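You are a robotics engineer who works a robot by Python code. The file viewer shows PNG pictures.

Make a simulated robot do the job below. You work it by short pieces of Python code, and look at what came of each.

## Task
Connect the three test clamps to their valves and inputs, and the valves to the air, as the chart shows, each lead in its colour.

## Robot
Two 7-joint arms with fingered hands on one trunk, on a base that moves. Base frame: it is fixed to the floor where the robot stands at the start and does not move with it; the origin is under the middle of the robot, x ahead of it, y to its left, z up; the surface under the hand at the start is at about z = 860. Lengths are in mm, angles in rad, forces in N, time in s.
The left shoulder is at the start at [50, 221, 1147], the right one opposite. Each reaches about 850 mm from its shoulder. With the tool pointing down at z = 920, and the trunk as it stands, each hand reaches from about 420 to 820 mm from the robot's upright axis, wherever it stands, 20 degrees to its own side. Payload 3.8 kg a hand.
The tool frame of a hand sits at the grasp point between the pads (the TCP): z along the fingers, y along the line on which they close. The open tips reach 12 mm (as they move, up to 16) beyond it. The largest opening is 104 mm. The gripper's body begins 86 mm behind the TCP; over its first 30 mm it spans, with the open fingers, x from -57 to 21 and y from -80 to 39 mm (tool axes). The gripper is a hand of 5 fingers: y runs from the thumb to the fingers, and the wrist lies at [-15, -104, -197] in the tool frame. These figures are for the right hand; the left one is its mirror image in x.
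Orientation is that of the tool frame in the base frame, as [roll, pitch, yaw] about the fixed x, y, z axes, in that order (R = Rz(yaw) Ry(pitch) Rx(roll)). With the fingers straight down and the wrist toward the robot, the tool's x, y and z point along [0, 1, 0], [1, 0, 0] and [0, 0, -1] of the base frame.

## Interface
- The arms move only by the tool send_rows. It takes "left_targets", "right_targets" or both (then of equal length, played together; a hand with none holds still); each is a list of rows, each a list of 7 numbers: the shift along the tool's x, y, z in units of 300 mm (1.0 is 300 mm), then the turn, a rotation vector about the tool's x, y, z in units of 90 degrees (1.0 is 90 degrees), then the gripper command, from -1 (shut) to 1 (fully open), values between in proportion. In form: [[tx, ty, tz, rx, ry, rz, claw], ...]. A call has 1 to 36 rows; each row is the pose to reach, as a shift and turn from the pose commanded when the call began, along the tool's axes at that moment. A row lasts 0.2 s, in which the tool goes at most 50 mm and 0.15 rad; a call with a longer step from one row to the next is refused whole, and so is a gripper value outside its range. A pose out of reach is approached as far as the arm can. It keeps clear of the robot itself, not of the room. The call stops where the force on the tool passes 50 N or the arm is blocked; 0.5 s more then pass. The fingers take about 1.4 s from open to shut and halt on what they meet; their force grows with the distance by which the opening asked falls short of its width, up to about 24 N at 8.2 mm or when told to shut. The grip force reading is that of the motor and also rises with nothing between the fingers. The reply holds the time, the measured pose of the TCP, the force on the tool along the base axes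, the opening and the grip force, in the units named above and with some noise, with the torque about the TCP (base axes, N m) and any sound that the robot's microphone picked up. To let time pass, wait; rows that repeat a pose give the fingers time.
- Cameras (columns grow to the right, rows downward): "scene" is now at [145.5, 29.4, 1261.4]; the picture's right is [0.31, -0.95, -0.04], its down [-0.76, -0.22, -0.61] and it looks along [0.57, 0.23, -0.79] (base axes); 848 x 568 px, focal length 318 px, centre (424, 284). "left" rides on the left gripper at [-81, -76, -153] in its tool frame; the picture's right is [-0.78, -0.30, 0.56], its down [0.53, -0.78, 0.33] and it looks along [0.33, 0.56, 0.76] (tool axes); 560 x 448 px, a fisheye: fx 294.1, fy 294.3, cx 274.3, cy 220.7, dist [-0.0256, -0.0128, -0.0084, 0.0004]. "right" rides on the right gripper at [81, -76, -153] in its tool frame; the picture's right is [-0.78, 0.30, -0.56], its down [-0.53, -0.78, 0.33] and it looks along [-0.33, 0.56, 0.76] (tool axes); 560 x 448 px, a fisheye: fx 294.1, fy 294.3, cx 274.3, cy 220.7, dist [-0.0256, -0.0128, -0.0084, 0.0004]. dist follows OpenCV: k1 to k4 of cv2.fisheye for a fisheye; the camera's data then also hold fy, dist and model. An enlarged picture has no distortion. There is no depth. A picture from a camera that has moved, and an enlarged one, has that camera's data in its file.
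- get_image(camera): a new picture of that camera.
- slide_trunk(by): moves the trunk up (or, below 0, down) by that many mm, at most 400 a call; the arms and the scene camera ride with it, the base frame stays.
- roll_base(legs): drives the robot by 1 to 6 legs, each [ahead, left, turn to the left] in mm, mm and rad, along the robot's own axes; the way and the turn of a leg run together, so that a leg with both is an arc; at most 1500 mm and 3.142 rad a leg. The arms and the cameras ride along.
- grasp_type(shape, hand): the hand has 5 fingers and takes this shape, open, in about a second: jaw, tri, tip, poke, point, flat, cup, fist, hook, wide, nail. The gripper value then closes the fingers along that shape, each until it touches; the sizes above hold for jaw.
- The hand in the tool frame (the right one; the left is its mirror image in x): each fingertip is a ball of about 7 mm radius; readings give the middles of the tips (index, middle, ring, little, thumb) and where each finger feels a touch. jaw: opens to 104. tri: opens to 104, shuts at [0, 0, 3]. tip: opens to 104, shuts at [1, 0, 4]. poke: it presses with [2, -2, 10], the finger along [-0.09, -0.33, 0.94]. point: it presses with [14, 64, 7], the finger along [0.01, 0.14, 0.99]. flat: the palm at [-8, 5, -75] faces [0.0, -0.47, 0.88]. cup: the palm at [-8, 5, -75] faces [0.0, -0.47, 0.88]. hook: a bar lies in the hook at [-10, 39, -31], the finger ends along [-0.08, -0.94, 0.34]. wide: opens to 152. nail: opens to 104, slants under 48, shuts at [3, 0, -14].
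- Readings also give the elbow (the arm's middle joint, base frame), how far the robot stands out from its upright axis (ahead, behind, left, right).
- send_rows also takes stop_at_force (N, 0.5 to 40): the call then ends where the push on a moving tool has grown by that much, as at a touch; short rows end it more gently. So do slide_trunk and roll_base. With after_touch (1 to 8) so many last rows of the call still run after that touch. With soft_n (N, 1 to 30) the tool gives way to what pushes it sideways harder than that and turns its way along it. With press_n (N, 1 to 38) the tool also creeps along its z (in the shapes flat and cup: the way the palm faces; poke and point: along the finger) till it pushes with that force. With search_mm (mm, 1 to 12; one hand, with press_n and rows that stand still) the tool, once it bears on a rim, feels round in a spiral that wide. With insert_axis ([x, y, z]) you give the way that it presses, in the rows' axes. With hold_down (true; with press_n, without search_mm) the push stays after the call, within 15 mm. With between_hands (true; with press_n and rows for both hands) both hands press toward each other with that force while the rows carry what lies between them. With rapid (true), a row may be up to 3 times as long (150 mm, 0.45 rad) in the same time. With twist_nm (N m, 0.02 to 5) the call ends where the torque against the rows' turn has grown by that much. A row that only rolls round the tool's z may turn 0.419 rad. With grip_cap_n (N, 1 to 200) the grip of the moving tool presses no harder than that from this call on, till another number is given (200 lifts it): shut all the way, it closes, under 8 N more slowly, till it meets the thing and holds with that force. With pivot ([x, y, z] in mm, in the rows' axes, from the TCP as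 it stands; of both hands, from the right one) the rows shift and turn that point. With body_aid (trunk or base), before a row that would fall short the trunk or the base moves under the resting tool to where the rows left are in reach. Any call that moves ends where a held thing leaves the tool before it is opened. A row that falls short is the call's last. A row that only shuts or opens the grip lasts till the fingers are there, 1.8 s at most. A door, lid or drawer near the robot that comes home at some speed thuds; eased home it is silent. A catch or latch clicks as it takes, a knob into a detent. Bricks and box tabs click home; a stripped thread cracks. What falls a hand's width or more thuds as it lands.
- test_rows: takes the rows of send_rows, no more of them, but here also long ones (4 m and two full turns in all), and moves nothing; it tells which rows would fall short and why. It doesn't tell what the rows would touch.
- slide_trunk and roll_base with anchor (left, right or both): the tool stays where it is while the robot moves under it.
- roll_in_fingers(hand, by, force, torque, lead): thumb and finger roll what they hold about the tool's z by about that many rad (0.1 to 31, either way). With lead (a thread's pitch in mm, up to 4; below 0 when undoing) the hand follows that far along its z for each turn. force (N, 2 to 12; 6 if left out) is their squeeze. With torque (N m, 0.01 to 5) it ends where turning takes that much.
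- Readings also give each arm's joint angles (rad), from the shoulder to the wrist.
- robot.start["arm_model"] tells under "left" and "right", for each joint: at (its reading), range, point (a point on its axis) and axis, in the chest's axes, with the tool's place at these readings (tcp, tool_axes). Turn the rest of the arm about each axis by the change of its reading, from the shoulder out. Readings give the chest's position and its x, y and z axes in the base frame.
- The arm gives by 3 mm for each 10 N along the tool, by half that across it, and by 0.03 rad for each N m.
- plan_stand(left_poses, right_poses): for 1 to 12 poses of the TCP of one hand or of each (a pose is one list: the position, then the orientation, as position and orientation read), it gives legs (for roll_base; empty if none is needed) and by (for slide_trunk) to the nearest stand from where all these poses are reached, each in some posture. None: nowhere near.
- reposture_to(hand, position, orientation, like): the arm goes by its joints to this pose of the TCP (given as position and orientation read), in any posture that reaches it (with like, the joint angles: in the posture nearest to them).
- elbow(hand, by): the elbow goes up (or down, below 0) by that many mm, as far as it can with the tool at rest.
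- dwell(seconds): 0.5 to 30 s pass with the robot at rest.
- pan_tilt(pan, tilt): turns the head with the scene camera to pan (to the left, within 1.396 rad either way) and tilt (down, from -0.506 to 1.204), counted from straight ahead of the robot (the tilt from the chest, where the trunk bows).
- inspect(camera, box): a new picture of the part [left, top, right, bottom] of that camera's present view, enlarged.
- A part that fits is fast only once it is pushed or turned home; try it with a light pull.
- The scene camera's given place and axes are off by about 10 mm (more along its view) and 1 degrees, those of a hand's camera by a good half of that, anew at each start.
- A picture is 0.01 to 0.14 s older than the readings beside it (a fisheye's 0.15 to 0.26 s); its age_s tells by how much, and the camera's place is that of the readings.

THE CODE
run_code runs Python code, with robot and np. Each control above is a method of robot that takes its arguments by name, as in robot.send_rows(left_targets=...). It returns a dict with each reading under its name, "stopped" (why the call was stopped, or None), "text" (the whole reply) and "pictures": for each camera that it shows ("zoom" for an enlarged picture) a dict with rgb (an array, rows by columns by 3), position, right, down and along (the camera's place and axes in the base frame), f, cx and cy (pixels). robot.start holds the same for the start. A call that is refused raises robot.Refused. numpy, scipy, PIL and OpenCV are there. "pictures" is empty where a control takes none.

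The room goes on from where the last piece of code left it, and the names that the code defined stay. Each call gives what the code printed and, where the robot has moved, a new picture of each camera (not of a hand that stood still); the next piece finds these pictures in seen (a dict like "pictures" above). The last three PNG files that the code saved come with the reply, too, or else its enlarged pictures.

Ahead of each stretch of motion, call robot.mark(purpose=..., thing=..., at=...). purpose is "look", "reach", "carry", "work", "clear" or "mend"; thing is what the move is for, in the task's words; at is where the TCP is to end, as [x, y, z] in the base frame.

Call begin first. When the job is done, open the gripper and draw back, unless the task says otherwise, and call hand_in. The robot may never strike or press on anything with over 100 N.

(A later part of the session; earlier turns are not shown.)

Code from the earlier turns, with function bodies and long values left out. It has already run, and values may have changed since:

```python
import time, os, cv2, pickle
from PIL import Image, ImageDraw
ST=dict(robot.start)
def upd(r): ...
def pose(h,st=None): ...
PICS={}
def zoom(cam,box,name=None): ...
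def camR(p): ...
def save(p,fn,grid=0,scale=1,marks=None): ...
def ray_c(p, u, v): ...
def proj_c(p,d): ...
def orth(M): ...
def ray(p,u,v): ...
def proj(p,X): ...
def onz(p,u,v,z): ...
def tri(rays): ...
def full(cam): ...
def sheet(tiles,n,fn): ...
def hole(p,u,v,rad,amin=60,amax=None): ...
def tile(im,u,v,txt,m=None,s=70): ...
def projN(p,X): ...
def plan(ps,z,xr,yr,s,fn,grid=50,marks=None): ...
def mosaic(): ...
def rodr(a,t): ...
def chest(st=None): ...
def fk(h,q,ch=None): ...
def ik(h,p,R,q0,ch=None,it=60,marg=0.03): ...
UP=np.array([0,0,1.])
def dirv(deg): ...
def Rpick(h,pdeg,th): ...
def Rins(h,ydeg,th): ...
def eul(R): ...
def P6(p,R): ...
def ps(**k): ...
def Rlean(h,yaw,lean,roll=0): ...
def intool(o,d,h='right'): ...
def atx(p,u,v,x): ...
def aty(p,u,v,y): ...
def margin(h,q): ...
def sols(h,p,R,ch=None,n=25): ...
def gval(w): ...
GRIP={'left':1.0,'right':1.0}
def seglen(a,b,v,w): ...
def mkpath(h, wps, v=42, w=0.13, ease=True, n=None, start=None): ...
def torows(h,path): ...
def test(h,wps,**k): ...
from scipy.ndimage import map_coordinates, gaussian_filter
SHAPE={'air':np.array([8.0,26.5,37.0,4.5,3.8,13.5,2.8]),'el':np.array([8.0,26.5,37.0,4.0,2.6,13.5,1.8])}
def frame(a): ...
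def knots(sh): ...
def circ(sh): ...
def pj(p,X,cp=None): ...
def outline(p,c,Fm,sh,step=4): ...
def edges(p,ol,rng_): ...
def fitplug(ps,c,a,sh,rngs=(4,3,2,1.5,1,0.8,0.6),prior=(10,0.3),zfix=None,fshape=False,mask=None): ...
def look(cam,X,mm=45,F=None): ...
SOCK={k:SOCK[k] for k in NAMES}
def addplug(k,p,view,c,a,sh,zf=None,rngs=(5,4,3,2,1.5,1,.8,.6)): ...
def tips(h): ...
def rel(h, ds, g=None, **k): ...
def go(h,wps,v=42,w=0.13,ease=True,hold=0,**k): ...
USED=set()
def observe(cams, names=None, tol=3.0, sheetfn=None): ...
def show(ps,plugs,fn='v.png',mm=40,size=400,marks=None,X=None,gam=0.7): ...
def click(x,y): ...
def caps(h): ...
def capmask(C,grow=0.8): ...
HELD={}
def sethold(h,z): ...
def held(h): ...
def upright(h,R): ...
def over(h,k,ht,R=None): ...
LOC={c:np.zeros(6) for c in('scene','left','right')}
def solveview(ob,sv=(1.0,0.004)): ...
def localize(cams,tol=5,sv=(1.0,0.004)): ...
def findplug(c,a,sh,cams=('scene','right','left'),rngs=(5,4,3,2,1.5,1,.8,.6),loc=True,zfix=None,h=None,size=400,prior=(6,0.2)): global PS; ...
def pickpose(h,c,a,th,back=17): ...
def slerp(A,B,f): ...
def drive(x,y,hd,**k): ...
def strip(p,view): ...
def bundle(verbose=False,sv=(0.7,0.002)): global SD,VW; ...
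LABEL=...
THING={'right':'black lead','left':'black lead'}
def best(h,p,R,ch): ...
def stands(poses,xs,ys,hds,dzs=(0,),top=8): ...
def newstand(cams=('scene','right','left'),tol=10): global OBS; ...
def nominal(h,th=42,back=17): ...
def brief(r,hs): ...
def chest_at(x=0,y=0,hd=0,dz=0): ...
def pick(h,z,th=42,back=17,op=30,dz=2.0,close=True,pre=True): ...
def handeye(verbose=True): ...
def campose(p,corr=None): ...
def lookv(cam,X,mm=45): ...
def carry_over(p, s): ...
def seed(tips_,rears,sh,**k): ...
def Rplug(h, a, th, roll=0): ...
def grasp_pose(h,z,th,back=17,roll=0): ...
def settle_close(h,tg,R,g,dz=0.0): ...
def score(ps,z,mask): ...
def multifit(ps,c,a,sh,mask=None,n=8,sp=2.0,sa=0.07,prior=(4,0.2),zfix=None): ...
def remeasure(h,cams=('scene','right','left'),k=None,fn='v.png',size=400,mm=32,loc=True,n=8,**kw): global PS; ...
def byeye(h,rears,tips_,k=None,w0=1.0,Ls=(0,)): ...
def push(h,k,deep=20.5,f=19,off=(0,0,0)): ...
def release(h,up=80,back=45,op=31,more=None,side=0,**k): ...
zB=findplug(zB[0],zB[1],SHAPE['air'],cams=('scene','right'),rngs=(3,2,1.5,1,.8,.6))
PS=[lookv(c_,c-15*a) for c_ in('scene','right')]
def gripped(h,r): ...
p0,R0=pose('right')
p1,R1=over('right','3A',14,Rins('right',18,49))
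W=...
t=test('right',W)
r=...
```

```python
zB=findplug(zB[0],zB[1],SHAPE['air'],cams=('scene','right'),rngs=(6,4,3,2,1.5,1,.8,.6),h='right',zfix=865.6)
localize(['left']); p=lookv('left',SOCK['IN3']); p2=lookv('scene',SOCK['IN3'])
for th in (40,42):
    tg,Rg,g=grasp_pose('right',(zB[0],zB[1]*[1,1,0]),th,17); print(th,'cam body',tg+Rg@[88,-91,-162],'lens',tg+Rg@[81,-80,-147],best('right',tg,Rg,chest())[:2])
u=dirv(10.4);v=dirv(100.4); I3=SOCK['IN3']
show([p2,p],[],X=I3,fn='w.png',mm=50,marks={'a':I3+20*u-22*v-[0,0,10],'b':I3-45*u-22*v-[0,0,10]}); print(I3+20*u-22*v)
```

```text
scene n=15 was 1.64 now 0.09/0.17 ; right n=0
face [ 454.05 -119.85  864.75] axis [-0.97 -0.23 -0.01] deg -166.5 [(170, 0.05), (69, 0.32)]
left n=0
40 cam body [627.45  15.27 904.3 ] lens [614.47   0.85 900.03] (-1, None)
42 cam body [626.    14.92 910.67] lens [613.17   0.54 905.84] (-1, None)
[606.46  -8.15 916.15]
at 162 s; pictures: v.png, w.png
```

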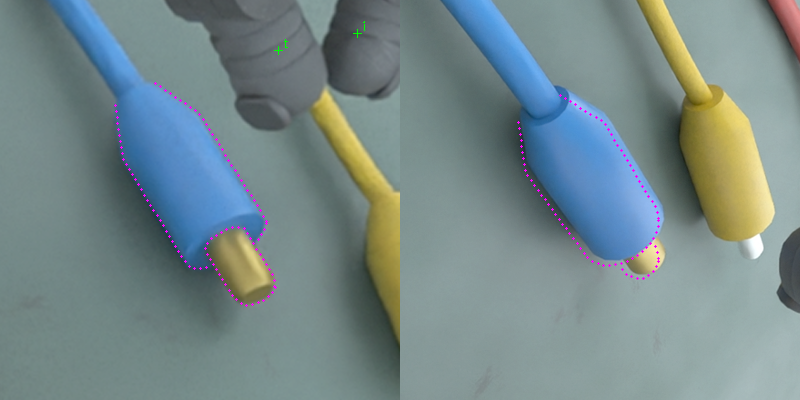

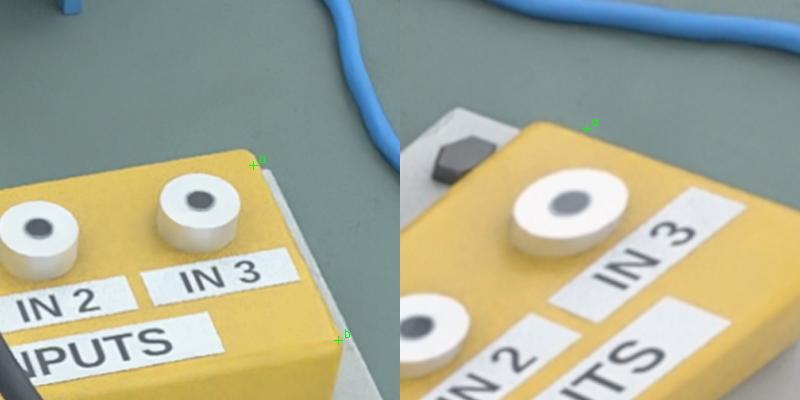

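```python
tg,Rg,g=grasp_pose('right',(zB[0]*[1,1,0]+[0,0,865.7],zB[1]*[1,1,0]),50,16)
robot.mark(purpose='mend',thing='blue lead, near plug',at=tg.tolist())
p0,R0=pose('right'); GRIP['right']=gval(10)
r=go('right',[(tg+[0,0,28],Rg,gval(27),8),(tg+[0,0,10],Rg,gval(27),9)],hold=1)
P=[(tg+[0,0,d],Rg,GRIP['right']) for d in (7,4.5,3,1.8,1.8)]
r=upd(robot.send_rows(right_targets=torows('right',P),stop_at_force=2.5)); brief(r,['right']); print(tips('right').mean(0)-g)
r=rel('right',[[0,0,0]]*2,g=-1,grip_cap_n=7); print(ST['right_fingertips'][0],ST['right_fingertips'][4])
if r.get('right_touch') and r['right_touch'][0] and r['right_touch'][4]:
    p0,R0=pose('right'); R2=rodr(UP,np.radians(-4))@R0
    W=[(p0+[-8,-1,1.5],R0,-1,8),([342,-130,p0[2]+1.5],R2,-1,22)]
    print(test('right',W)); r=go('right',W,hold=1)
```

```text
right t 163.1 p [470.7, -115.7, 878.9] F [0.0, 0.4, -0.1] w 22.8 g 0.0 q [1.46, 0.22, -2.08, 0.84, 1.42, -1.88, 1.74]
  err [-0.77 -0.03 -0.02] [0.14 0.09 0.03]
right t 164.7 p [471.7, -116.8, 872.4] F [0.1, 0.1, 1.9] w 26.4 g 0.0 q [1.44, 0.2, -2.08, 0.81, 1.41, -1.87, 1.72]
   STOPPED: stopped in row 5 (right hand): the force on the tool changed by as much as was asked; the commanded pose now lies on the row's line, as far along as the tool got {'right_touch': [[3.0, 21.7, 12.6], None, None, None, [2.8, -25.4, 11.7]]}
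[-0.55 -0.49  3.93]
right t 165.8 p [472.5, -117.3, 871.5] F [0.1, -1.5, 2.9] w 8.4 g 6.8 q [1.44, 0.2, -2.08, 0.81, 1.41, -1.87, 1.72]
    {'right_touch': [[1.8, 12.3, 8.0], None, None, None, [0.0, -7.7, 2.9]]}
[-0.5, 12.1, 4.5] [-0.3, -14.2, 3.1]
every row is in reach
right fingertips at the last pose, as now bent (base frame): [[340.0, -143.0, 869.0], [364.0, -122.0, 915.0], [357.0, -120.0, 932.0], [352.0, -119.0, 943.0], [337.0, -116.0, 870.0]]
right t 168.2 p [340.5, -130.5, 872.0] F [0.0, -0.2, 1.3] w 9.8 g 3.1 q [1.51, 0.6, -2.07, 1.58, 1.47, -1.92, 2.21]
    {'right_touch': [[0.8, 7.7, 4.3], None, None, None, [0.5, -8.1, 2.3]]}
  err [-1.5 -0.5 -1. ] [-0.03 -0.06  0.08]
at 168 s; pictures: scene, right
```

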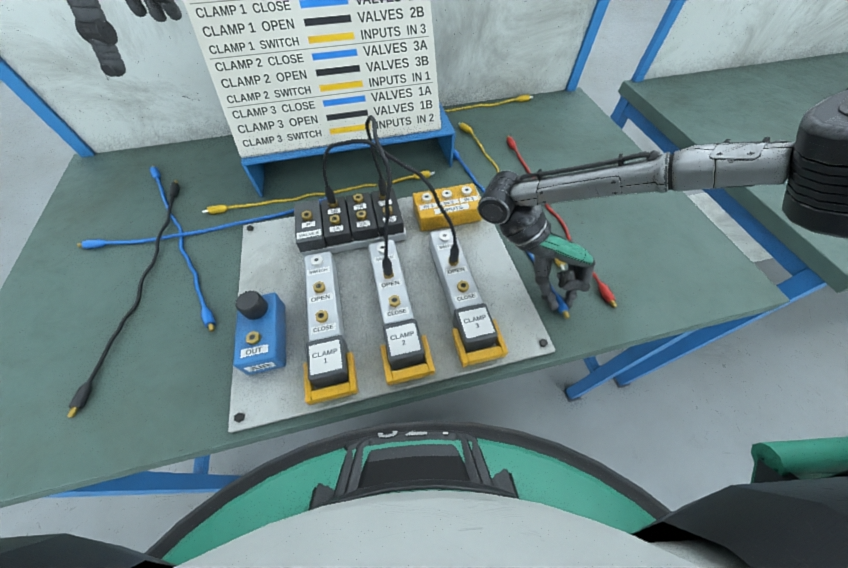

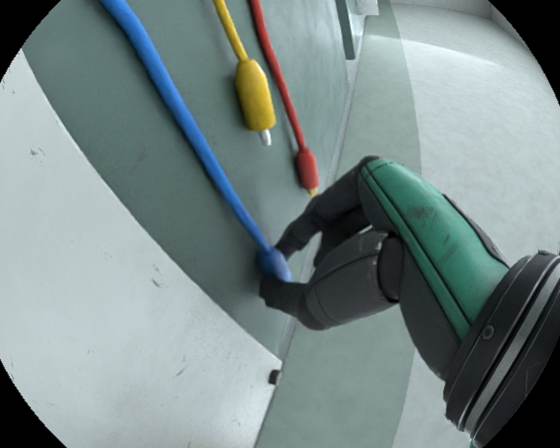

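```python
HELD['right']=nominal('right',50,16)+(SHAPE['air'],); c,a,sh=held('right'); a=a*[1,1,0]; a/=np.linalg.norm(a); c[2]=865.7
tg,Rg,g=grasp_pose('right',(c,a),39,17); print('cam body',tg+Rg@[88,-91,-162],'lens',tg+Rg@[81,-80,-147])
p0,R0=pose('right')
t=test('right',[(tg+[0,0,7],Rg),(tg,Rg)]); print(t)
if t.startswith('every'):
    GRIP['right']=gval(26)
    P=[(p0,R0,gval(26))]+mkpath('right',[(tg+[0,0,7],Rg,gval(26),6)],w=0.08); P+=[P[-1]]*2
    r=upd(robot.send_rows(right_targets=torows('right',P),grip_cap_n=200)); brief(r,['right'])
    zB=findplug(c,a,SHAPE['air'],cams=('scene','right'),rngs=(6,4,3,2,1.5,1,.8,.6),h='right',zfix=865.6)
```

```text
cam body [505.08  -9.51 902.06] lens [491.07 -23.03 898.06]
every row is in reach
right fingertips at the last pose, as now bent (base frame): [[341.0, -142.0, 865.0], [378.0, -119.0, 909.0], [373.0, -117.0, 927.0], [370.0, -117.0, 939.0], [338.0, -115.0, 867.0]]
right t 170.7 p [342.2, -128.7, 876.5] F [1.5, -0.6, 0.2] w 26.2 g 0.0 q [1.5, 0.46, -2.14, 1.37, 1.59, -1.98, 2.03]
scene n=15 was 1.56 now 0.07/0.17 ; right n=0
face [ 320.27 -129.36  868.55] axis [-0.98 -0.19  0.  ] deg -169.0 [(158, 0.01), (53, 0.14)]
at 171 s; pictures: scene, right, v.png
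```

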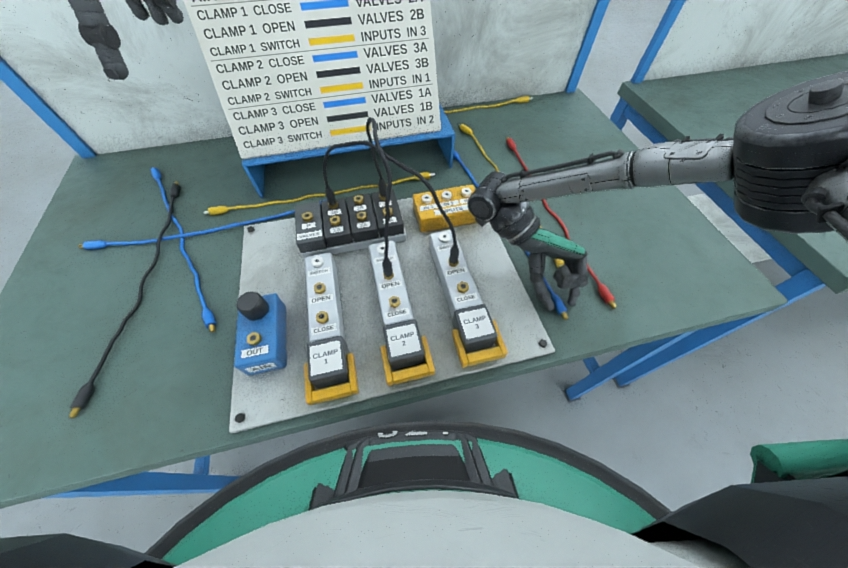

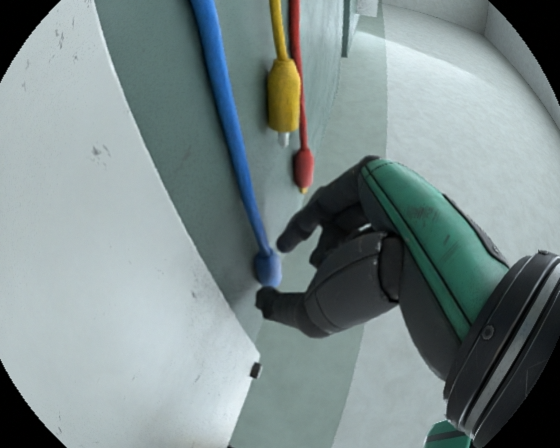

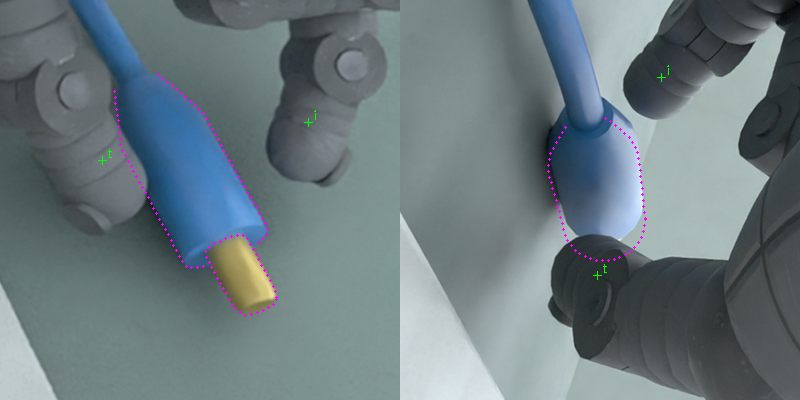

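```python
zs=fitplug([PS[0]],zB[0]+[2,-1.5,-3],zB[1],SHAPE['air'],rngs=(1.5,1,.8,.6),zfix=865.6,prior=(2,0.05)); print(zs)
mk=capmask(caps('right'))
zr=multifit([PS[1]],zB[0]+[0,-3,0],zs[1],SHAPE['air'],mask=mk,n=6,prior=(5,0.03)); print(zr)
p,R=pose('right'); print('tool',R.T@(zr[0]-17*zr[1]-p)); t=tips('right'); print('tips-g by hand cam',t.mean(0)-(zr[0]-17*zr[1]),'by scene',t.mean(0)-(zs[0]-17*zs[1]))
show([PS[1]],[zr[:3]],marks={'i':t[0],'t':t[1]})
```

```text
(array([ 323.64, -132.98,  861.64]), array([-0.98, -0.19,  0.  ]), array([ 8.1 , 25.7 , 37.  ,  4.15,  4.  , 13.  ,  3.3 ]), [(166, 0.0)])
scores [(57, 0.0), (57, 0.1), (57, 0.0), (57, 0.0), (57, 0.1)]
(array([ 320.76, -132.85,  867.17]), array([-0.98, -0.18,  0.01]), array([ 8.1 , 25.7 , 37.  ,  4.15,  4.  , 13.  ,  3.3 ]), [(85, 0.06)])
tool [4.29 0.22 9.68]
tips-g by hand cam [2.25 0.51 7.06] by scene [-0.6  0.5 12.5]
at 171 s; pictures: v.png
```

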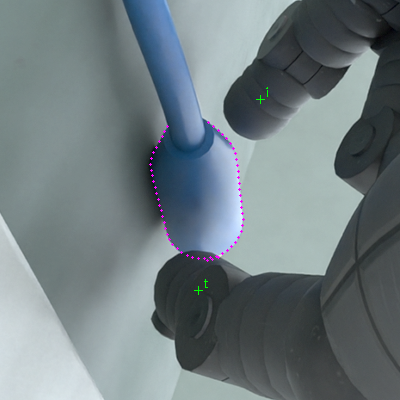

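```python
def touch_close(h,shift=(0,0),ht=7.0,trial=True):
    s=np.r_[shift,0]; ds=[d for d in (ht-5,ht-3,ht-1.5,ht-0.5,ht+0.5,ht+1.3,ht+2.1,ht+2.9) if d>0]
    r=rel(h,[s-[0,0,d] for d in ds],stop_at_force=2.0)
    if not (r['stopped'] or r.get(h+'_touch')): print('no touch')
    r=rel(h,[[0,0,0]]*2,g=-1); f=ST[h+'_fingertips']; print('  tips',f[0],f[4])
    if trial and r.get(h+'_touch'):
        r=rel(h,[[0,0,d] for d in (2,6,12,12,12)],g=-1); f=ST[h+'_fingertips']; print('  tips',f[0],f[4])
    return r
r=touch_close('right',shift=(0,-0.5))
```

```text
right t 172.6 p [341.1, -129.1, 869.9] F [0.1, -0.4, 0.5] w 25.3 g 0.1 q [1.49, 0.46, -2.15, 1.36, 1.58, -1.97, 2.02]
   STOPPED: stopped in row 7 (right hand): the force on the tool changed by as much as was asked; the commanded pose now lies on the row's line, as far along as the tool got {'right_touch': [[2.8, 22.3, 12.4], None, None, None, [3.0, -23.3, 12.2]]}
right t 173.5 p [343.1, -130.8, 869.7] F [0.9, -1.9, 3.5] w 4.5 g 20.8 q [1.49, 0.46, -2.15, 1.35, 1.58, -1.98, 2.02]
    {'right_touch': [[0.8, 12.0, 8.8], None, None, None, [-0.2, -7.9, 4.6]]}
  tips [-0.4, 11.7, 4.8] [0.2, -13.9, 4.4]
right t 174.6 p [342.2, -129.7, 881.7] F [1.0, 0.5, 0.0] w 6.3 g 10.7 q [1.51, 0.48, -2.14, 1.39, 1.59, -1.99, 2.03]
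    {'right_touch': [[1.2, 6.8, 5.0], None, None, None, [0.7, -8.6, 3.5]]}
  tips [0.8, 11.1, 4.7] [0.2, -13.6, 3.3]
at 175 s; pictures: scene, right
```

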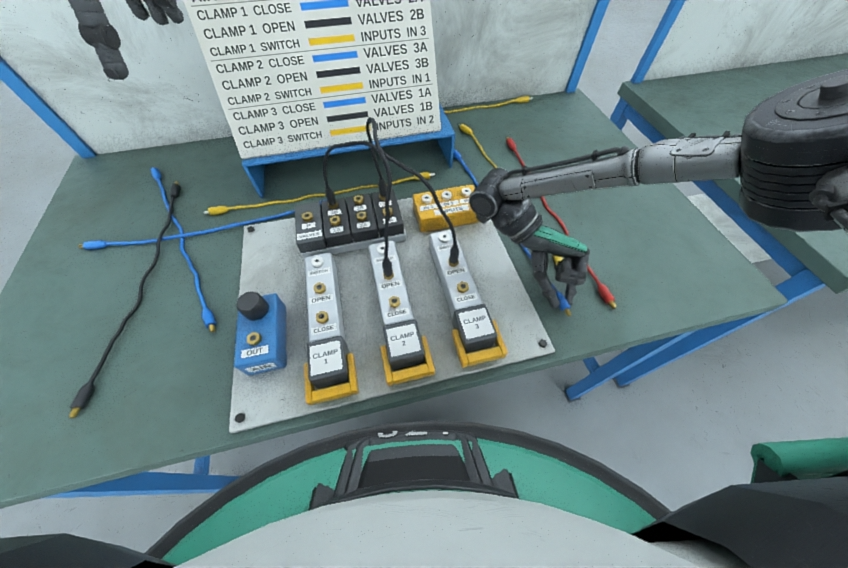

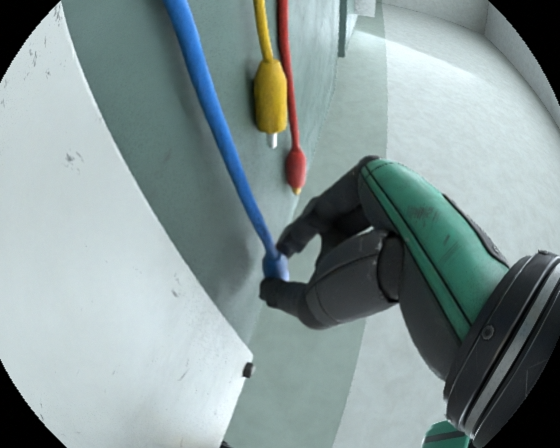

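```python
def st(h): f=ST[h+'_fingertips']; print('  tips',f[0],f[4])
r=rel('right',[[0,0,0]]*3,g=[gval(4),-1,-1],grip_cap_n=200); st('right')
```

```text
right t 175.7 p [342.3, -129.5, 882.2] F [0.0, 0.1, -0.2] w 6.8 g 10.4 q [1.51, 0.48, -2.14, 1.39, 1.59, -2.0, 2.03]
    {'right_touch': [[0.8, 7.6, 5.1], None, None, None, [0.7, -8.8, 2.8]]}
  tips [0.8, 11.1, 4.7] [0.2, -13.6, 3.3]
at 176 s; pictures: scene
```

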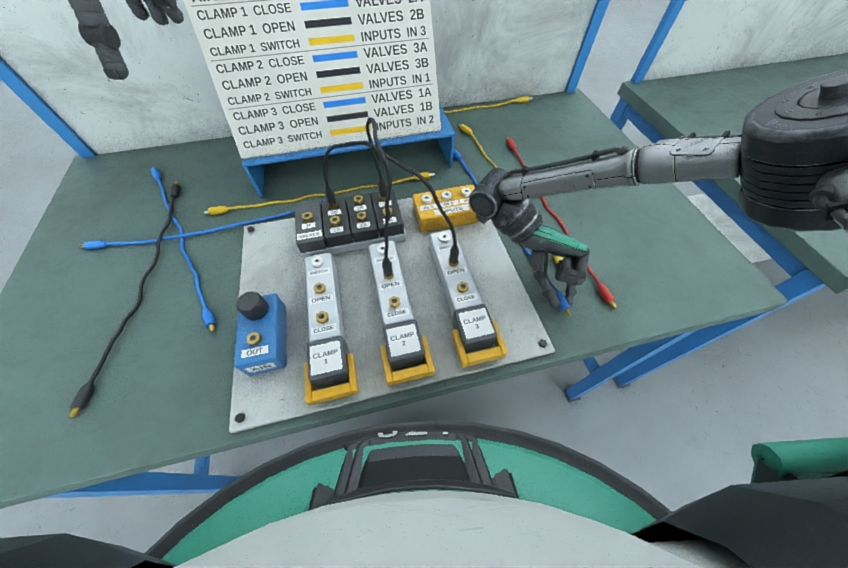

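```python
HELD['right']=nominal('right',36,15)+(SHAPE['air'],)
p0,R0=pose('right'); p1,R1=over('right','3A',16,Rins('right',18,36))
robot.mark(purpose='carry',thing='blue lead to VALVES 3A',at=p1.tolist())
W=[(p0+[-10,-8,50],slerp(R0,R1,0.1),-1,18),([320,-160,1000],slerp(R0,R1,0.5),-1,25),([460,-90,1040],slerp(R0,R1,0.95),-1),(p1+[25,-100,50],R1,-1),(p1+[5,-20,18],R1,-1,25),(p1,R1,-1,12)]
t=test('right',W); print(t)
if t.startswith('every'):
    r=go('right',W,v=32,w=0.10,hold=2); st('right')
    if not r['stopped']: z=remeasure('right',k='3A',n=4,sa=0.12)
```

```text
every row is in reach
right fingertips at the last pose, as now bent (base frame): [[539.0, 175.0, 968.0], [541.0, 127.0, 1014.0], [545.0, 110.0, 1010.0], [548.0, 99.0, 1006.0], [516.0, 165.0, 969.0]]
right t 183.5 p [532.9, 166.3, 970.7] F [-0.2, -0.6, 0.8] w 6.8 g 10.8 q [1.77, 0.5, -2.17, 1.55, 1.83, -0.18, 0.79]
    {'right_touch': [[1.4, 7.0, 4.8], None, None, None, [0.7, -8.1, 3.5]]}
  err [ 1.66 -0.56 -0.44] [0.25 0.1  0.02]
  tips [0.8, 11.1, 4.7] [0.7, -14.0, 2.8]
scene n=15 was 1.54 now 0.09/0.16 ; right n=3 was 4.45 now 0.06/0.06 ; left n=12 was 2.04 now 0.06/0.17
scores [(93, 0.0), (56, 2.5), (34, 6.8), (22, 3.5)]
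tool face [-7.86 -4.05 16.53] axis [-0.67 -0.01  0.74] | base axis [ 0.02 -0.1  -0.99] fit [(105, 0.14), (64, 0.06), (50, 0.14)]
tip - socket [-0.6  -3.02 15.6 ]
at 184 s; pictures: scene, right, v.png
```

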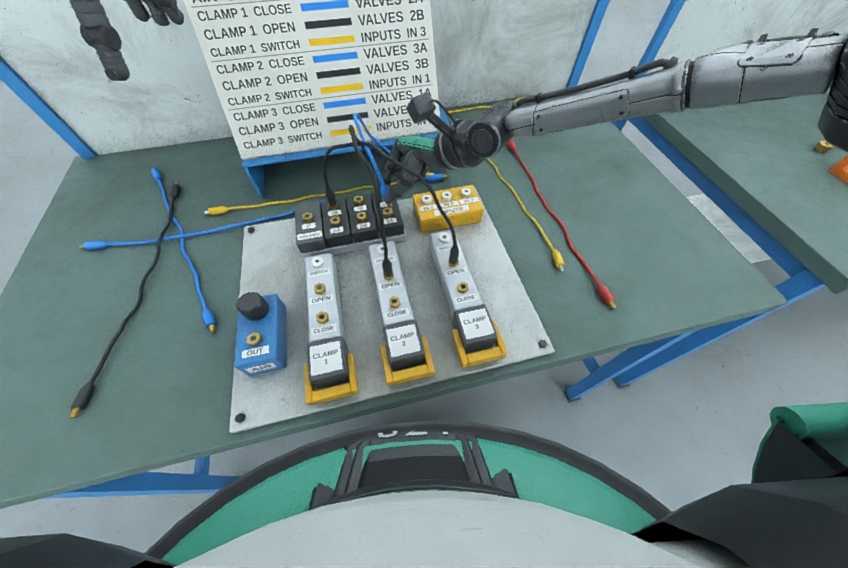

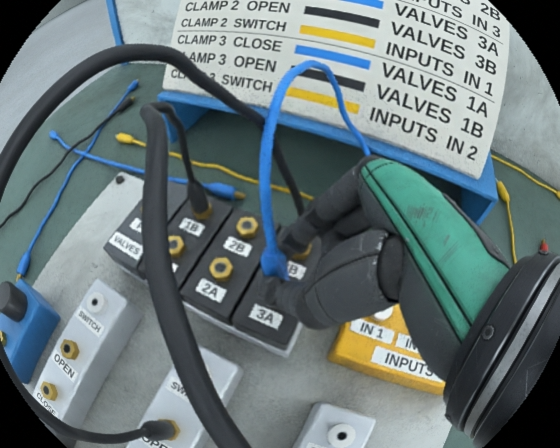

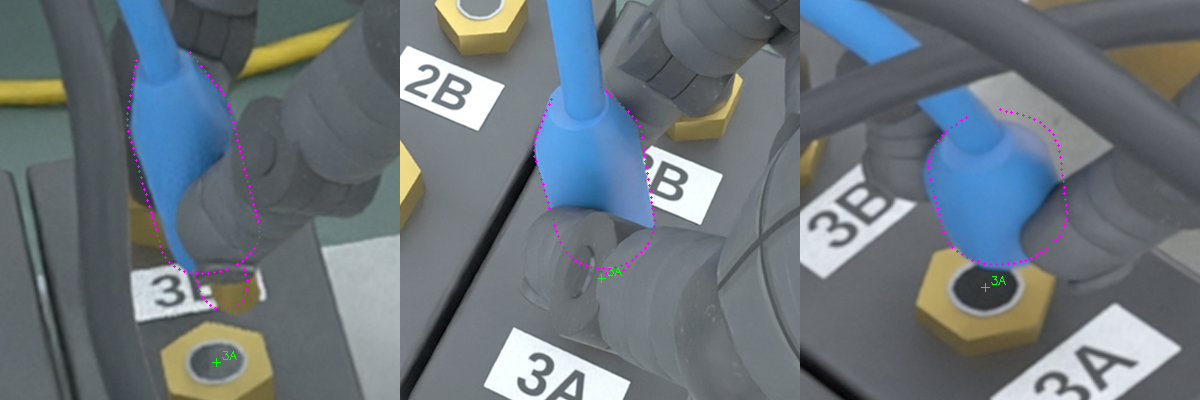

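```python
byeye('right',[(161,70),(579,108),(977,143)],[(236,297)],'3A',w0=1.5)
c,a,sh=held('right'); z=fitplug(PS,c,a,sh,rngs=(1,.8,.6,.6),mask=capmask(caps('right')),prior=(1,0.04)); print(z, z[0]+13*z[1]-SOCK['3A'])
show(PS,[z[:3]],X=z[0]-8*z[1],mm=32,fn='w.png')
```

```text
tool (array([-10.41,  -2.93,  17.68]), array([-0.71, -0.  ,  0.71])) axis [ 0.04 -0.15 -0.99] res 0.29744454343135374
tip - socket [ 1.15 -4.57 13.25]
(array([528.95, 167.12, 950.91]), array([ 0.03, -0.15, -0.99]), array([ 8.1 , 25.7 , 37.  ,  4.15,  4.  , 13.  ,  3.3 ]), [(110, 0.11), (56, 0.26), (57, 0.21)]) [ 0.45 -4.86 13.87]
at 184 s; pictures: v.png, w.png
```

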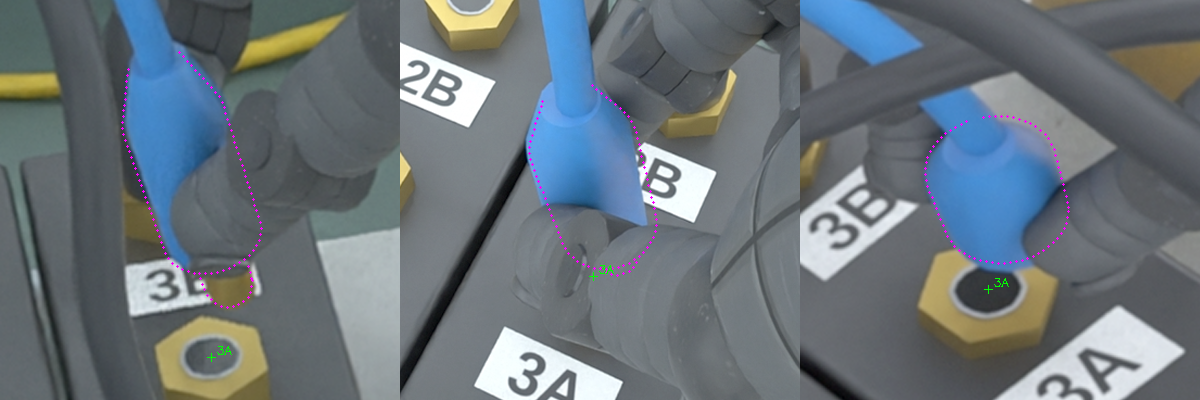

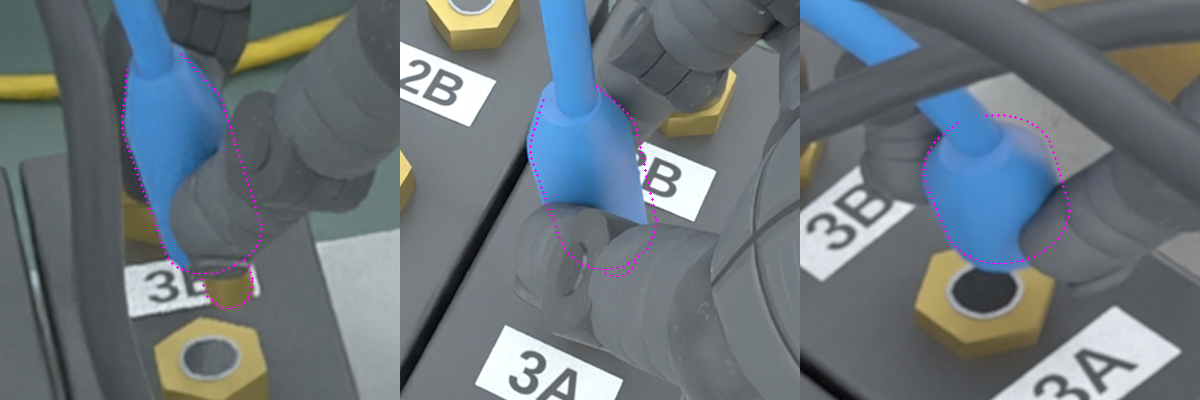

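```python
sethold('right',z)
p1,R1=over('right','3A',4)
r=go('right',[(p1+[0,0,4],R1,-1,6),(p1,R1,-1,4)],w=0.06,hold=2); st('right')
z=remeasure('right',k='3A',n=3,sa=0.05,sp=1)
```

```text
right t 185.3 p [532.0, 165.3, 961.2] F [-0.7, 0.3, -0.3] w 6.7 g 10.8 q [1.48, 0.61, -1.87, 1.5, 1.98, -0.24, 0.45]
    {'right_touch': [[1.0, 6.5, 3.6], None, None, None, [0.5, -9.4, 2.7]]}
  err [-1.42 -1.    0.68] [-0.07 -0.15  0.15]
  tips [0.8, 11.1, 4.7] [0.5, -13.6, 3.0]
scene n=14 was 1.51 now 0.10/0.28 ; right n=7 was 1.96 now 0.03/0.04 ; left n=11 was 1.95 now 0.07/0.09
scores [(133, 0.0), (133, 0.0), (131, 0.1)]
tool face [-10.75  -3.52  17.32] axis [-0.71 -0.04  0.7 ] | base axis [-0.02 -0.01 -1.  ] fit [(66, 0.02), (62, 0.06), (82, 0.02)]
tip - socket [-1.49 -1.52  4.08]
at 185 s; pictures: scene, right, v.png
```

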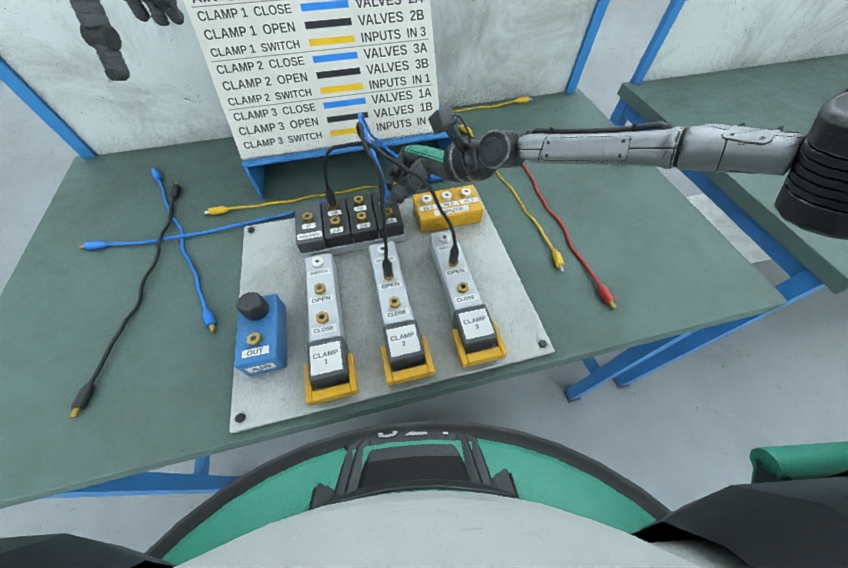

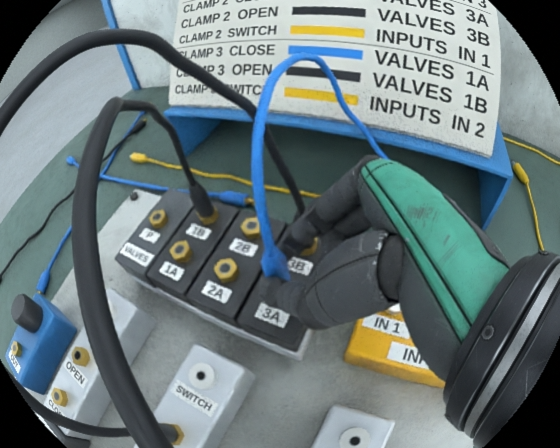

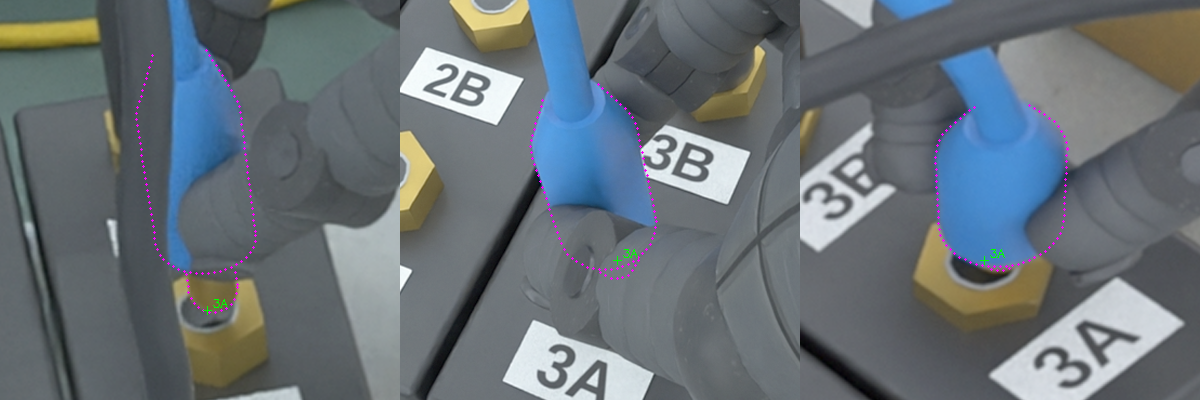

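```python
def snapped(r): return 'snap' in (r.get('heard') or '')
def push(h,k,deep=23,f=18,off=(0,0,0),ys=1.5):
    c,a,sh=held(h); ht=(c+sh[5]*a-SOCK[k])[2]
    p1,R1=over(h,k,0); p1=p1+np.array(off,float)
    robot.mark(purpose='work',thing=THING[h]+' into '+LABEL[k],at=(p1-[0,0,13]).tolist())
    hs=[x for x in (12,9,6.5,4.5,2.8) if x<ht-1]+[1.3,0,-1.5,-3.3,-5.5]
    r=upd(robot.send_rows(**{h+'_targets':torows(h,[(p1+[0,0,d],R1,-1) for d in hs])},stop_at_force=4.5)); brief(r,[h])
    c,a,sh=held(h); e=c+sh[5]*a-SOCK[k]; print('  tip-socket by reading',e)
    if r['stopped'] or r[h+'_ft_force'][2]>3.5: print('ON RIM?'); return r
    return home(h,k,deep-5.5,f,ys)
def home(h,k,D=17.5,f=18,ys=1.5):
    y=pose(h)[1][:,1]*[1,1,0]; y/=np.linalg.norm(y)
    ds=np.linspace(0,D,max(int(D/2.1),2)+1)[1:]
    r=rel(h,[-y*ys*np.clip((d/D-0.2)/0.5,0,1)-[0,0,d] for d in ds],stop_at_force=f)
    c,a,sh=held(h); print('  tip-socket by reading',c+sh[5]*a-SOCK[k],'HEARD',r.get('heard'),'torque',r[h+'_ft_torque']); st(h)
    if snapped(r): USED.add(k)
    return r
def seated(k,t='air',cams=('scene','right','left'),size=330):
    global PS
    localize(list(cams)); S=SOCK[k]; PS=[p for p in [lookv(c_,S+[0,0,15],mm=50) for c_ in cams] if p is not None]
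    show(PS,[(S.copy(),-UP,SHAPE[t])],X=S+[0,0,15],size=size,mm=34,marks={'r':S+[0,0,37]})
r=push('right','3A'); seated('3A')
```

```text
right t 187.0 p [534.2, 167.5, 952.5] F [0.5, 0.9, 2.6] w 7.0 g 16.4 q [1.44, 0.61, -1.84, 1.48, 1.97, -0.23, 0.41]
    {'right_touch': [[0.7, 6.6, 3.8], None, None, None, [0.6, -8.7, 2.7]]}
  tip-socket by reading [ 1.31  0.94 -4.67]
right t 189.0 p [533.1, 166.5, 941.6] F [1.6, -0.5, 13.2] w 6.4 g 23.7 q [1.4, 0.61, -1.81, 1.46, 1.97, -0.22, 0.38]
    {'right_touch': [[1.1, 8.2, 3.8], None, None, None, [1.9, -7.8, 3.3]], 'heard': 'snap'}
  tip-socket by reading [  0.45   0.13 -15.58] HEARD snap torque [0.02, -0.07, 0.0]
  tips [0.8, 11.1, 4.7] [1.3, -11.9, 2.5]
scene n=13 was 1.52 now 0.07/0.22 ; right n=6 was 3.50 now 0.03/0.07 ; left n=11 was 2.56 now 0.05/0.13
at 189 s; pictures: scene, right, v.png
```

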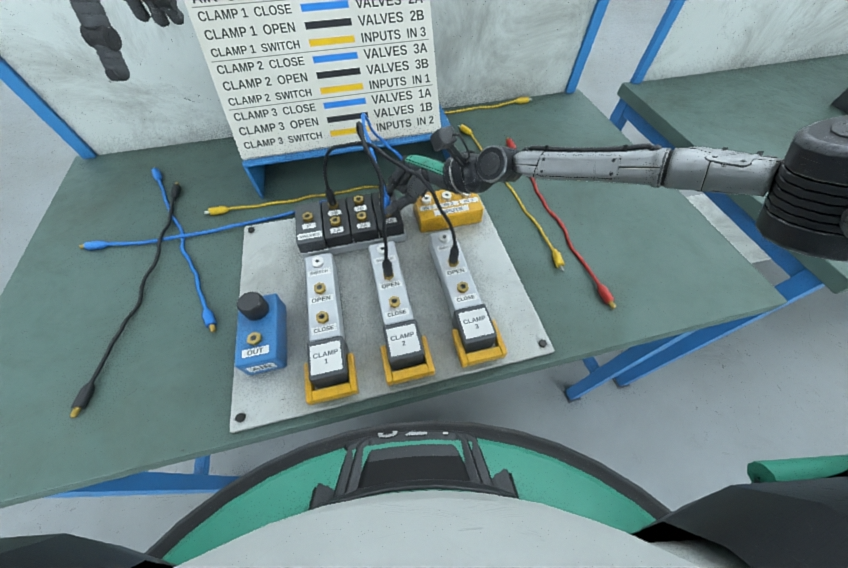

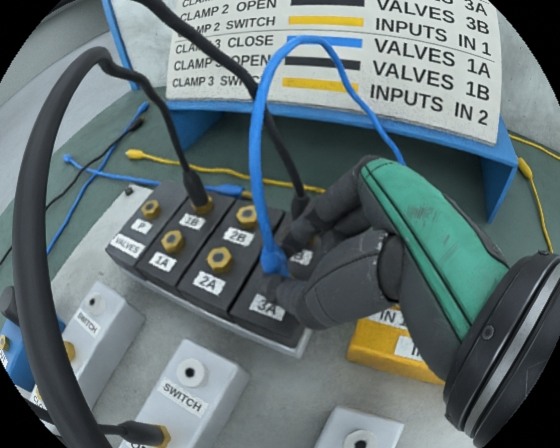

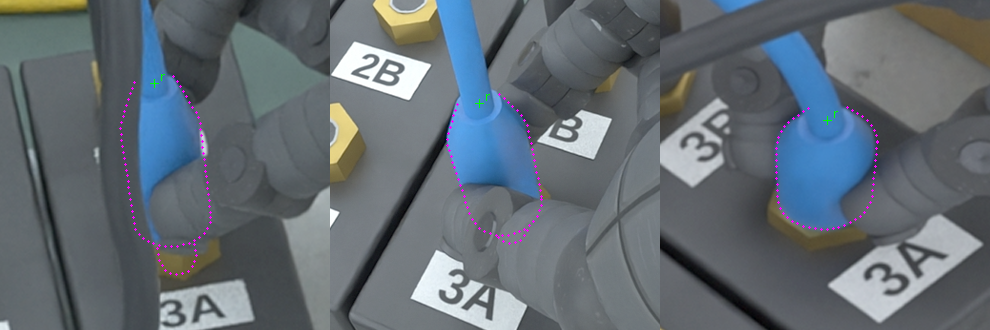

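```python
r=release('right',up=50,back=75,op=24,more=[(np.array([560,-40,1070.]),Rins('right',10,10),gval(28))],hold=2)
a=zoom('scene',[370,90,560,250],'a'); b=zoom('right',[100,120,320,330],'b')
```

```text
right t 193.1 p [559.6, -39.0, 1069.1] F [0.3, 0.6, -0.6] w 26.4 g 0.1 q [2.02, 0.91, -2.05, 1.73, 1.49, -0.78, 0.77]
at 193 s; pictures: scene, right, 2274_zoom.png, 2275_zoom.png
```

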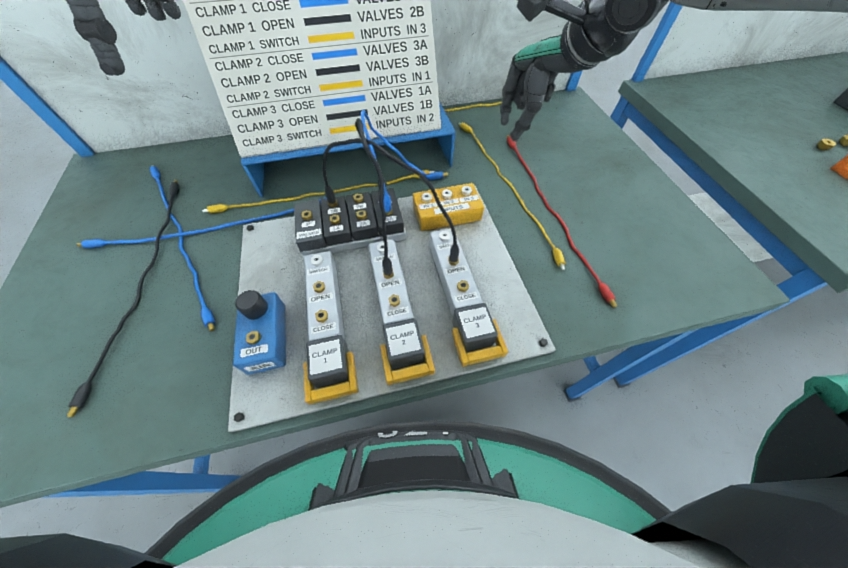

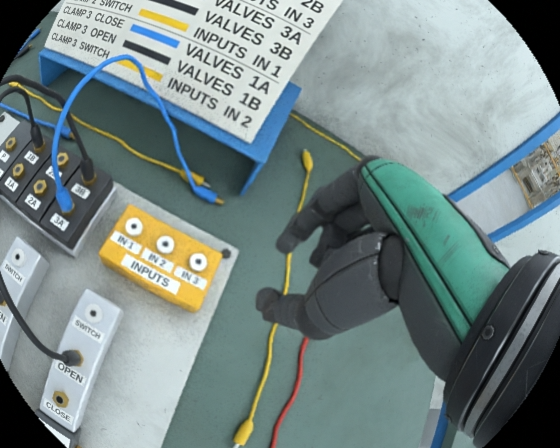

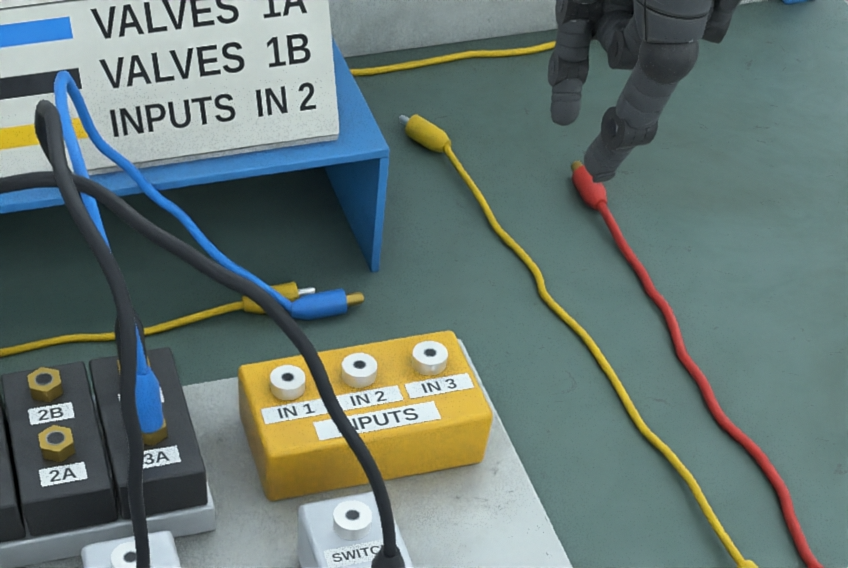

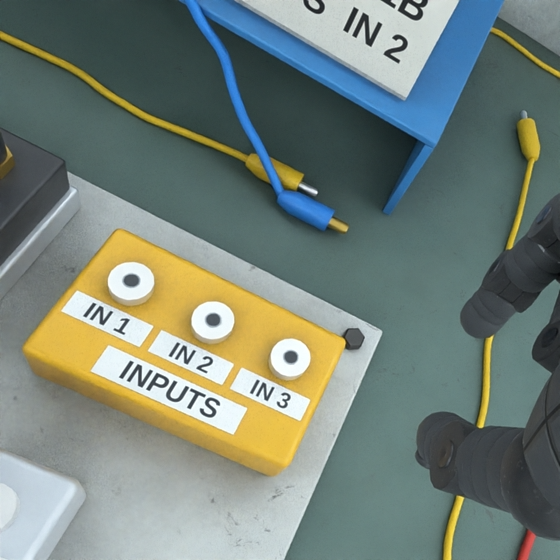

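```python
localize(['scene','right','left'])
def mosaic():
    out=[full('scene')]+[zoom('scene',[l,t,l+283,t+189]) for l in(0,190,380,565) for t in(60,200,340)]
    for p in out: p['vw']=LOC['scene'].copy()
    return out
M=mosaic(); plan(M,862,(200,1100),(-450,150),1.1,'p.png')
def colmask(p,col):
    hsv=cv2.cvtColor(np.asarray(p['rgb']).astype(np.uint8),cv2.COLOR_RGB2HSV); H,S,V=[hsv[...,i].astype(int) for i in range(3)]
    return {'blue':(H>98)&(H<116)&(S>130)&(V>120),'yellow':(H>18)&(H<32)&(S>140)&(V>90),'red':((H<6)|(H>172))&(S>120)&(V>80)}[col]
def along_ray(ra,p2,pts2):
    # the point of ray ra that falls on the polyline pts2 of picture p2
    o,d=ra; ts=np.arange(100,1200,0.5); X=o+ts[:,None]*d; u,v=projN(p2,X); P=np.array(pts2,float)
    Q=np.concatenate([np.linspace(P[i],P[i+1],30) for i in range(len(P)-1)]); D=np.hypot(u[:,None]-Q[:,0],v[:,None]-Q[:,1]).min(1); i=D.argmin(); return X[i],D[i]
A,B=PICS['a'],PICS['b']; A['vw']=LOC['scene'].copy(); B['vw']=LOC['right'].copy()
poly=[(192,0),(207,30),(222,52),(229,78),(238,105),(249,132),(266,160),(276,185),(282,200)]
for q in [(110,154),(135,178),(160,201),(190,224),(215,255),(250,280)]: print(q,*along_ray(ray(A,*q),B,poly))
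print(tri([ray(A,362,298),ray(B,347,228)]),tri([ray(A,296,308),ray(B,283,200)]))
```

```text
scene n=14 was 1.56 now 0.07/0.15 ; right n=8 was 2.11 now 0.04/0.06 ; left n=14 was 2.77 now 0.09/0.20
(110, 154) [728.51 190.82 951.81] 45.77276294010429
(135, 178) [707.3  175.77 949.26] 8.929105246047499
(160, 201) [703.08 161.91 936.21] 0.3757920061975877
(190, 224) [700.71 144.64 921.29] 0.2165407429361322
(215, 255) [698.01 130.17 900.28] 0.4933067901954748
(250, 280) [693.03 108.47 884.26] 0.21658983082656724
(array([696.76,  34.68, 864.13]), [0.5550200264252331, 0.5550200264252766]) (array([682.49,  78.55, 868.79]), [0.7911615966742805, 0.7911615966742991])
at 193 s; pictures: p.png
```

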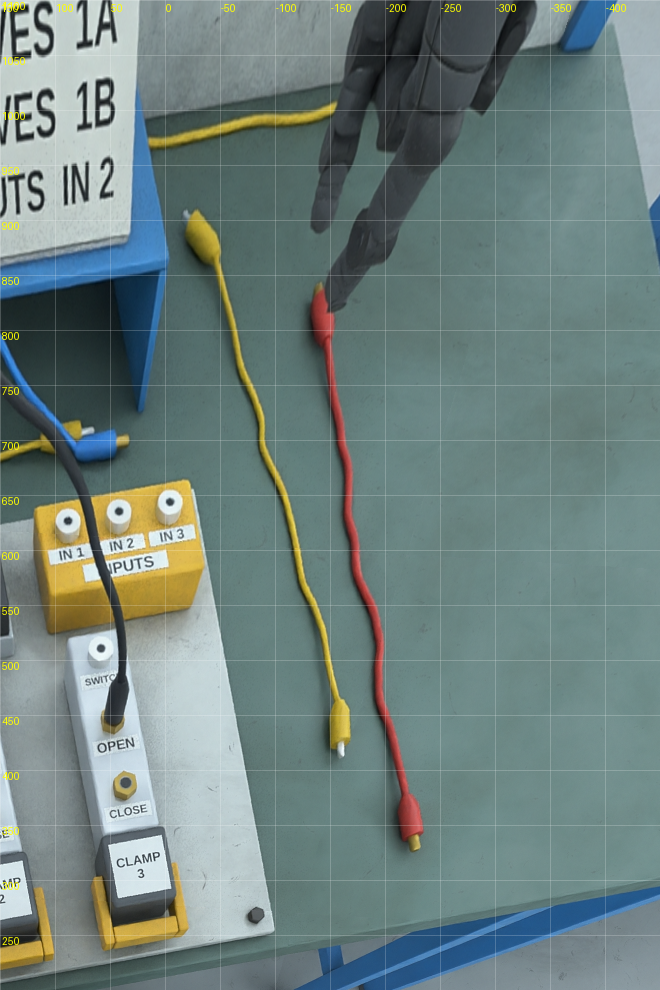

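```python
Fr=full('right'); Fr['vw']=LOC['right'].copy()
B2=lookv('right',[640,200,1030],mm=130); L2=lookv('left',[640,200,1030],mm=130); S2=lookv('scene',[640,200,1030],mm=130)
from scipy.ndimage import distance_transform_edt
def trace(ps,col,p0,d0,n=45,step=8,cone=0.6):
    # follow a coloured lead in 3D through several pictures
    DT=[]
    for p in ps:
        m=colmask(p,col) if isinstance(col,str) else col(p); thick=cv2.morphologyEx(m.astype(np.uint8),cv2.MORPH_OPEN,np.ones((23,23),np.uint8))>0
        m=m&~(cv2.dilate(thick.astype(np.uint8),np.ones((5,5)))>0); DT.append(distance_transform_edt(~m)-distance_transform_edt(m))
    P=[np.array(p0,float)]; d=np.array(d0,float)/np.linalg.norm(d0); g=np.linspace(-cone,cone,21)
    for i in range(n):
        Fm=frame(d); D=np.array([Fm@[a,b,1] for a in g for b in g]); D/=np.linalg.norm(D,axis=1,keepdims=True); cost=3*(1-D@d)
        for s in (0.6,1,1.6):
            X=P[-1]+s*step*D
            for p,dt in zip(ps,DT):
                u,v=projN(p,X); sc=p['f']/np.linalg.norm(X[0]-p['position']); cost=cost+np.minimum(map_coordinates(dt,[v,u],order=1,cval=50)/sc,4)/3
        j=cost.argmin(); d=D[j]; P.append(P[-1]+step*d)
    return np.array(P)
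def draw(ps,curves,fn='v.png',H=450):
    T=[]
    for p in ps:
        im=np.asarray(p['rgb']).astype(np.uint8).copy()
        for P in curves:
            u,v=projN(p,np.array(P,float))
            for i in range(len(u)):
                cv2.circle(im,(int(u[i]),int(v[i])),2,(255,0,255),-1)
                if i%5==0: cv2.putText(im,str(i),(int(u[i])+4,int(v[i])),0,.5,(0,255,0),1)
        T.append(cv2.resize(im,(int(im.shape[1]*H/im.shape[0]),H)))
    Image.fromarray(np.hstack(T)).save(fn)
CB=trace([B2,L2,S2],'blue',SOCK['3A']+[0,0,42],[0,0,1],n=42); draw([S2,B2,L2],[CB]); print(CB[::3].round().tolist())
```

```text
[[529.0, 170.0, 966.0], [533.0, 174.0, 990.0], [541.0, 179.0, 1010.0], [556.0, 185.0, 1028.0], [574.0, 191.0, 1042.0], [597.0, 197.0, 1048.0], [620.0, 200.0, 1050.0], [643.0, 203.0, 1045.0], [663.0, 202.0, 1033.0], [675.0, 197.0, 1013.0], [681.0, 191.0, 991.0], [687.0, 180.0, 971.0], [702.0, 174.0, 953.0], [714.0, 158.0, 944.0], [717.0, 134.0, 946.0]]
at 193 s; pictures: v.png
```

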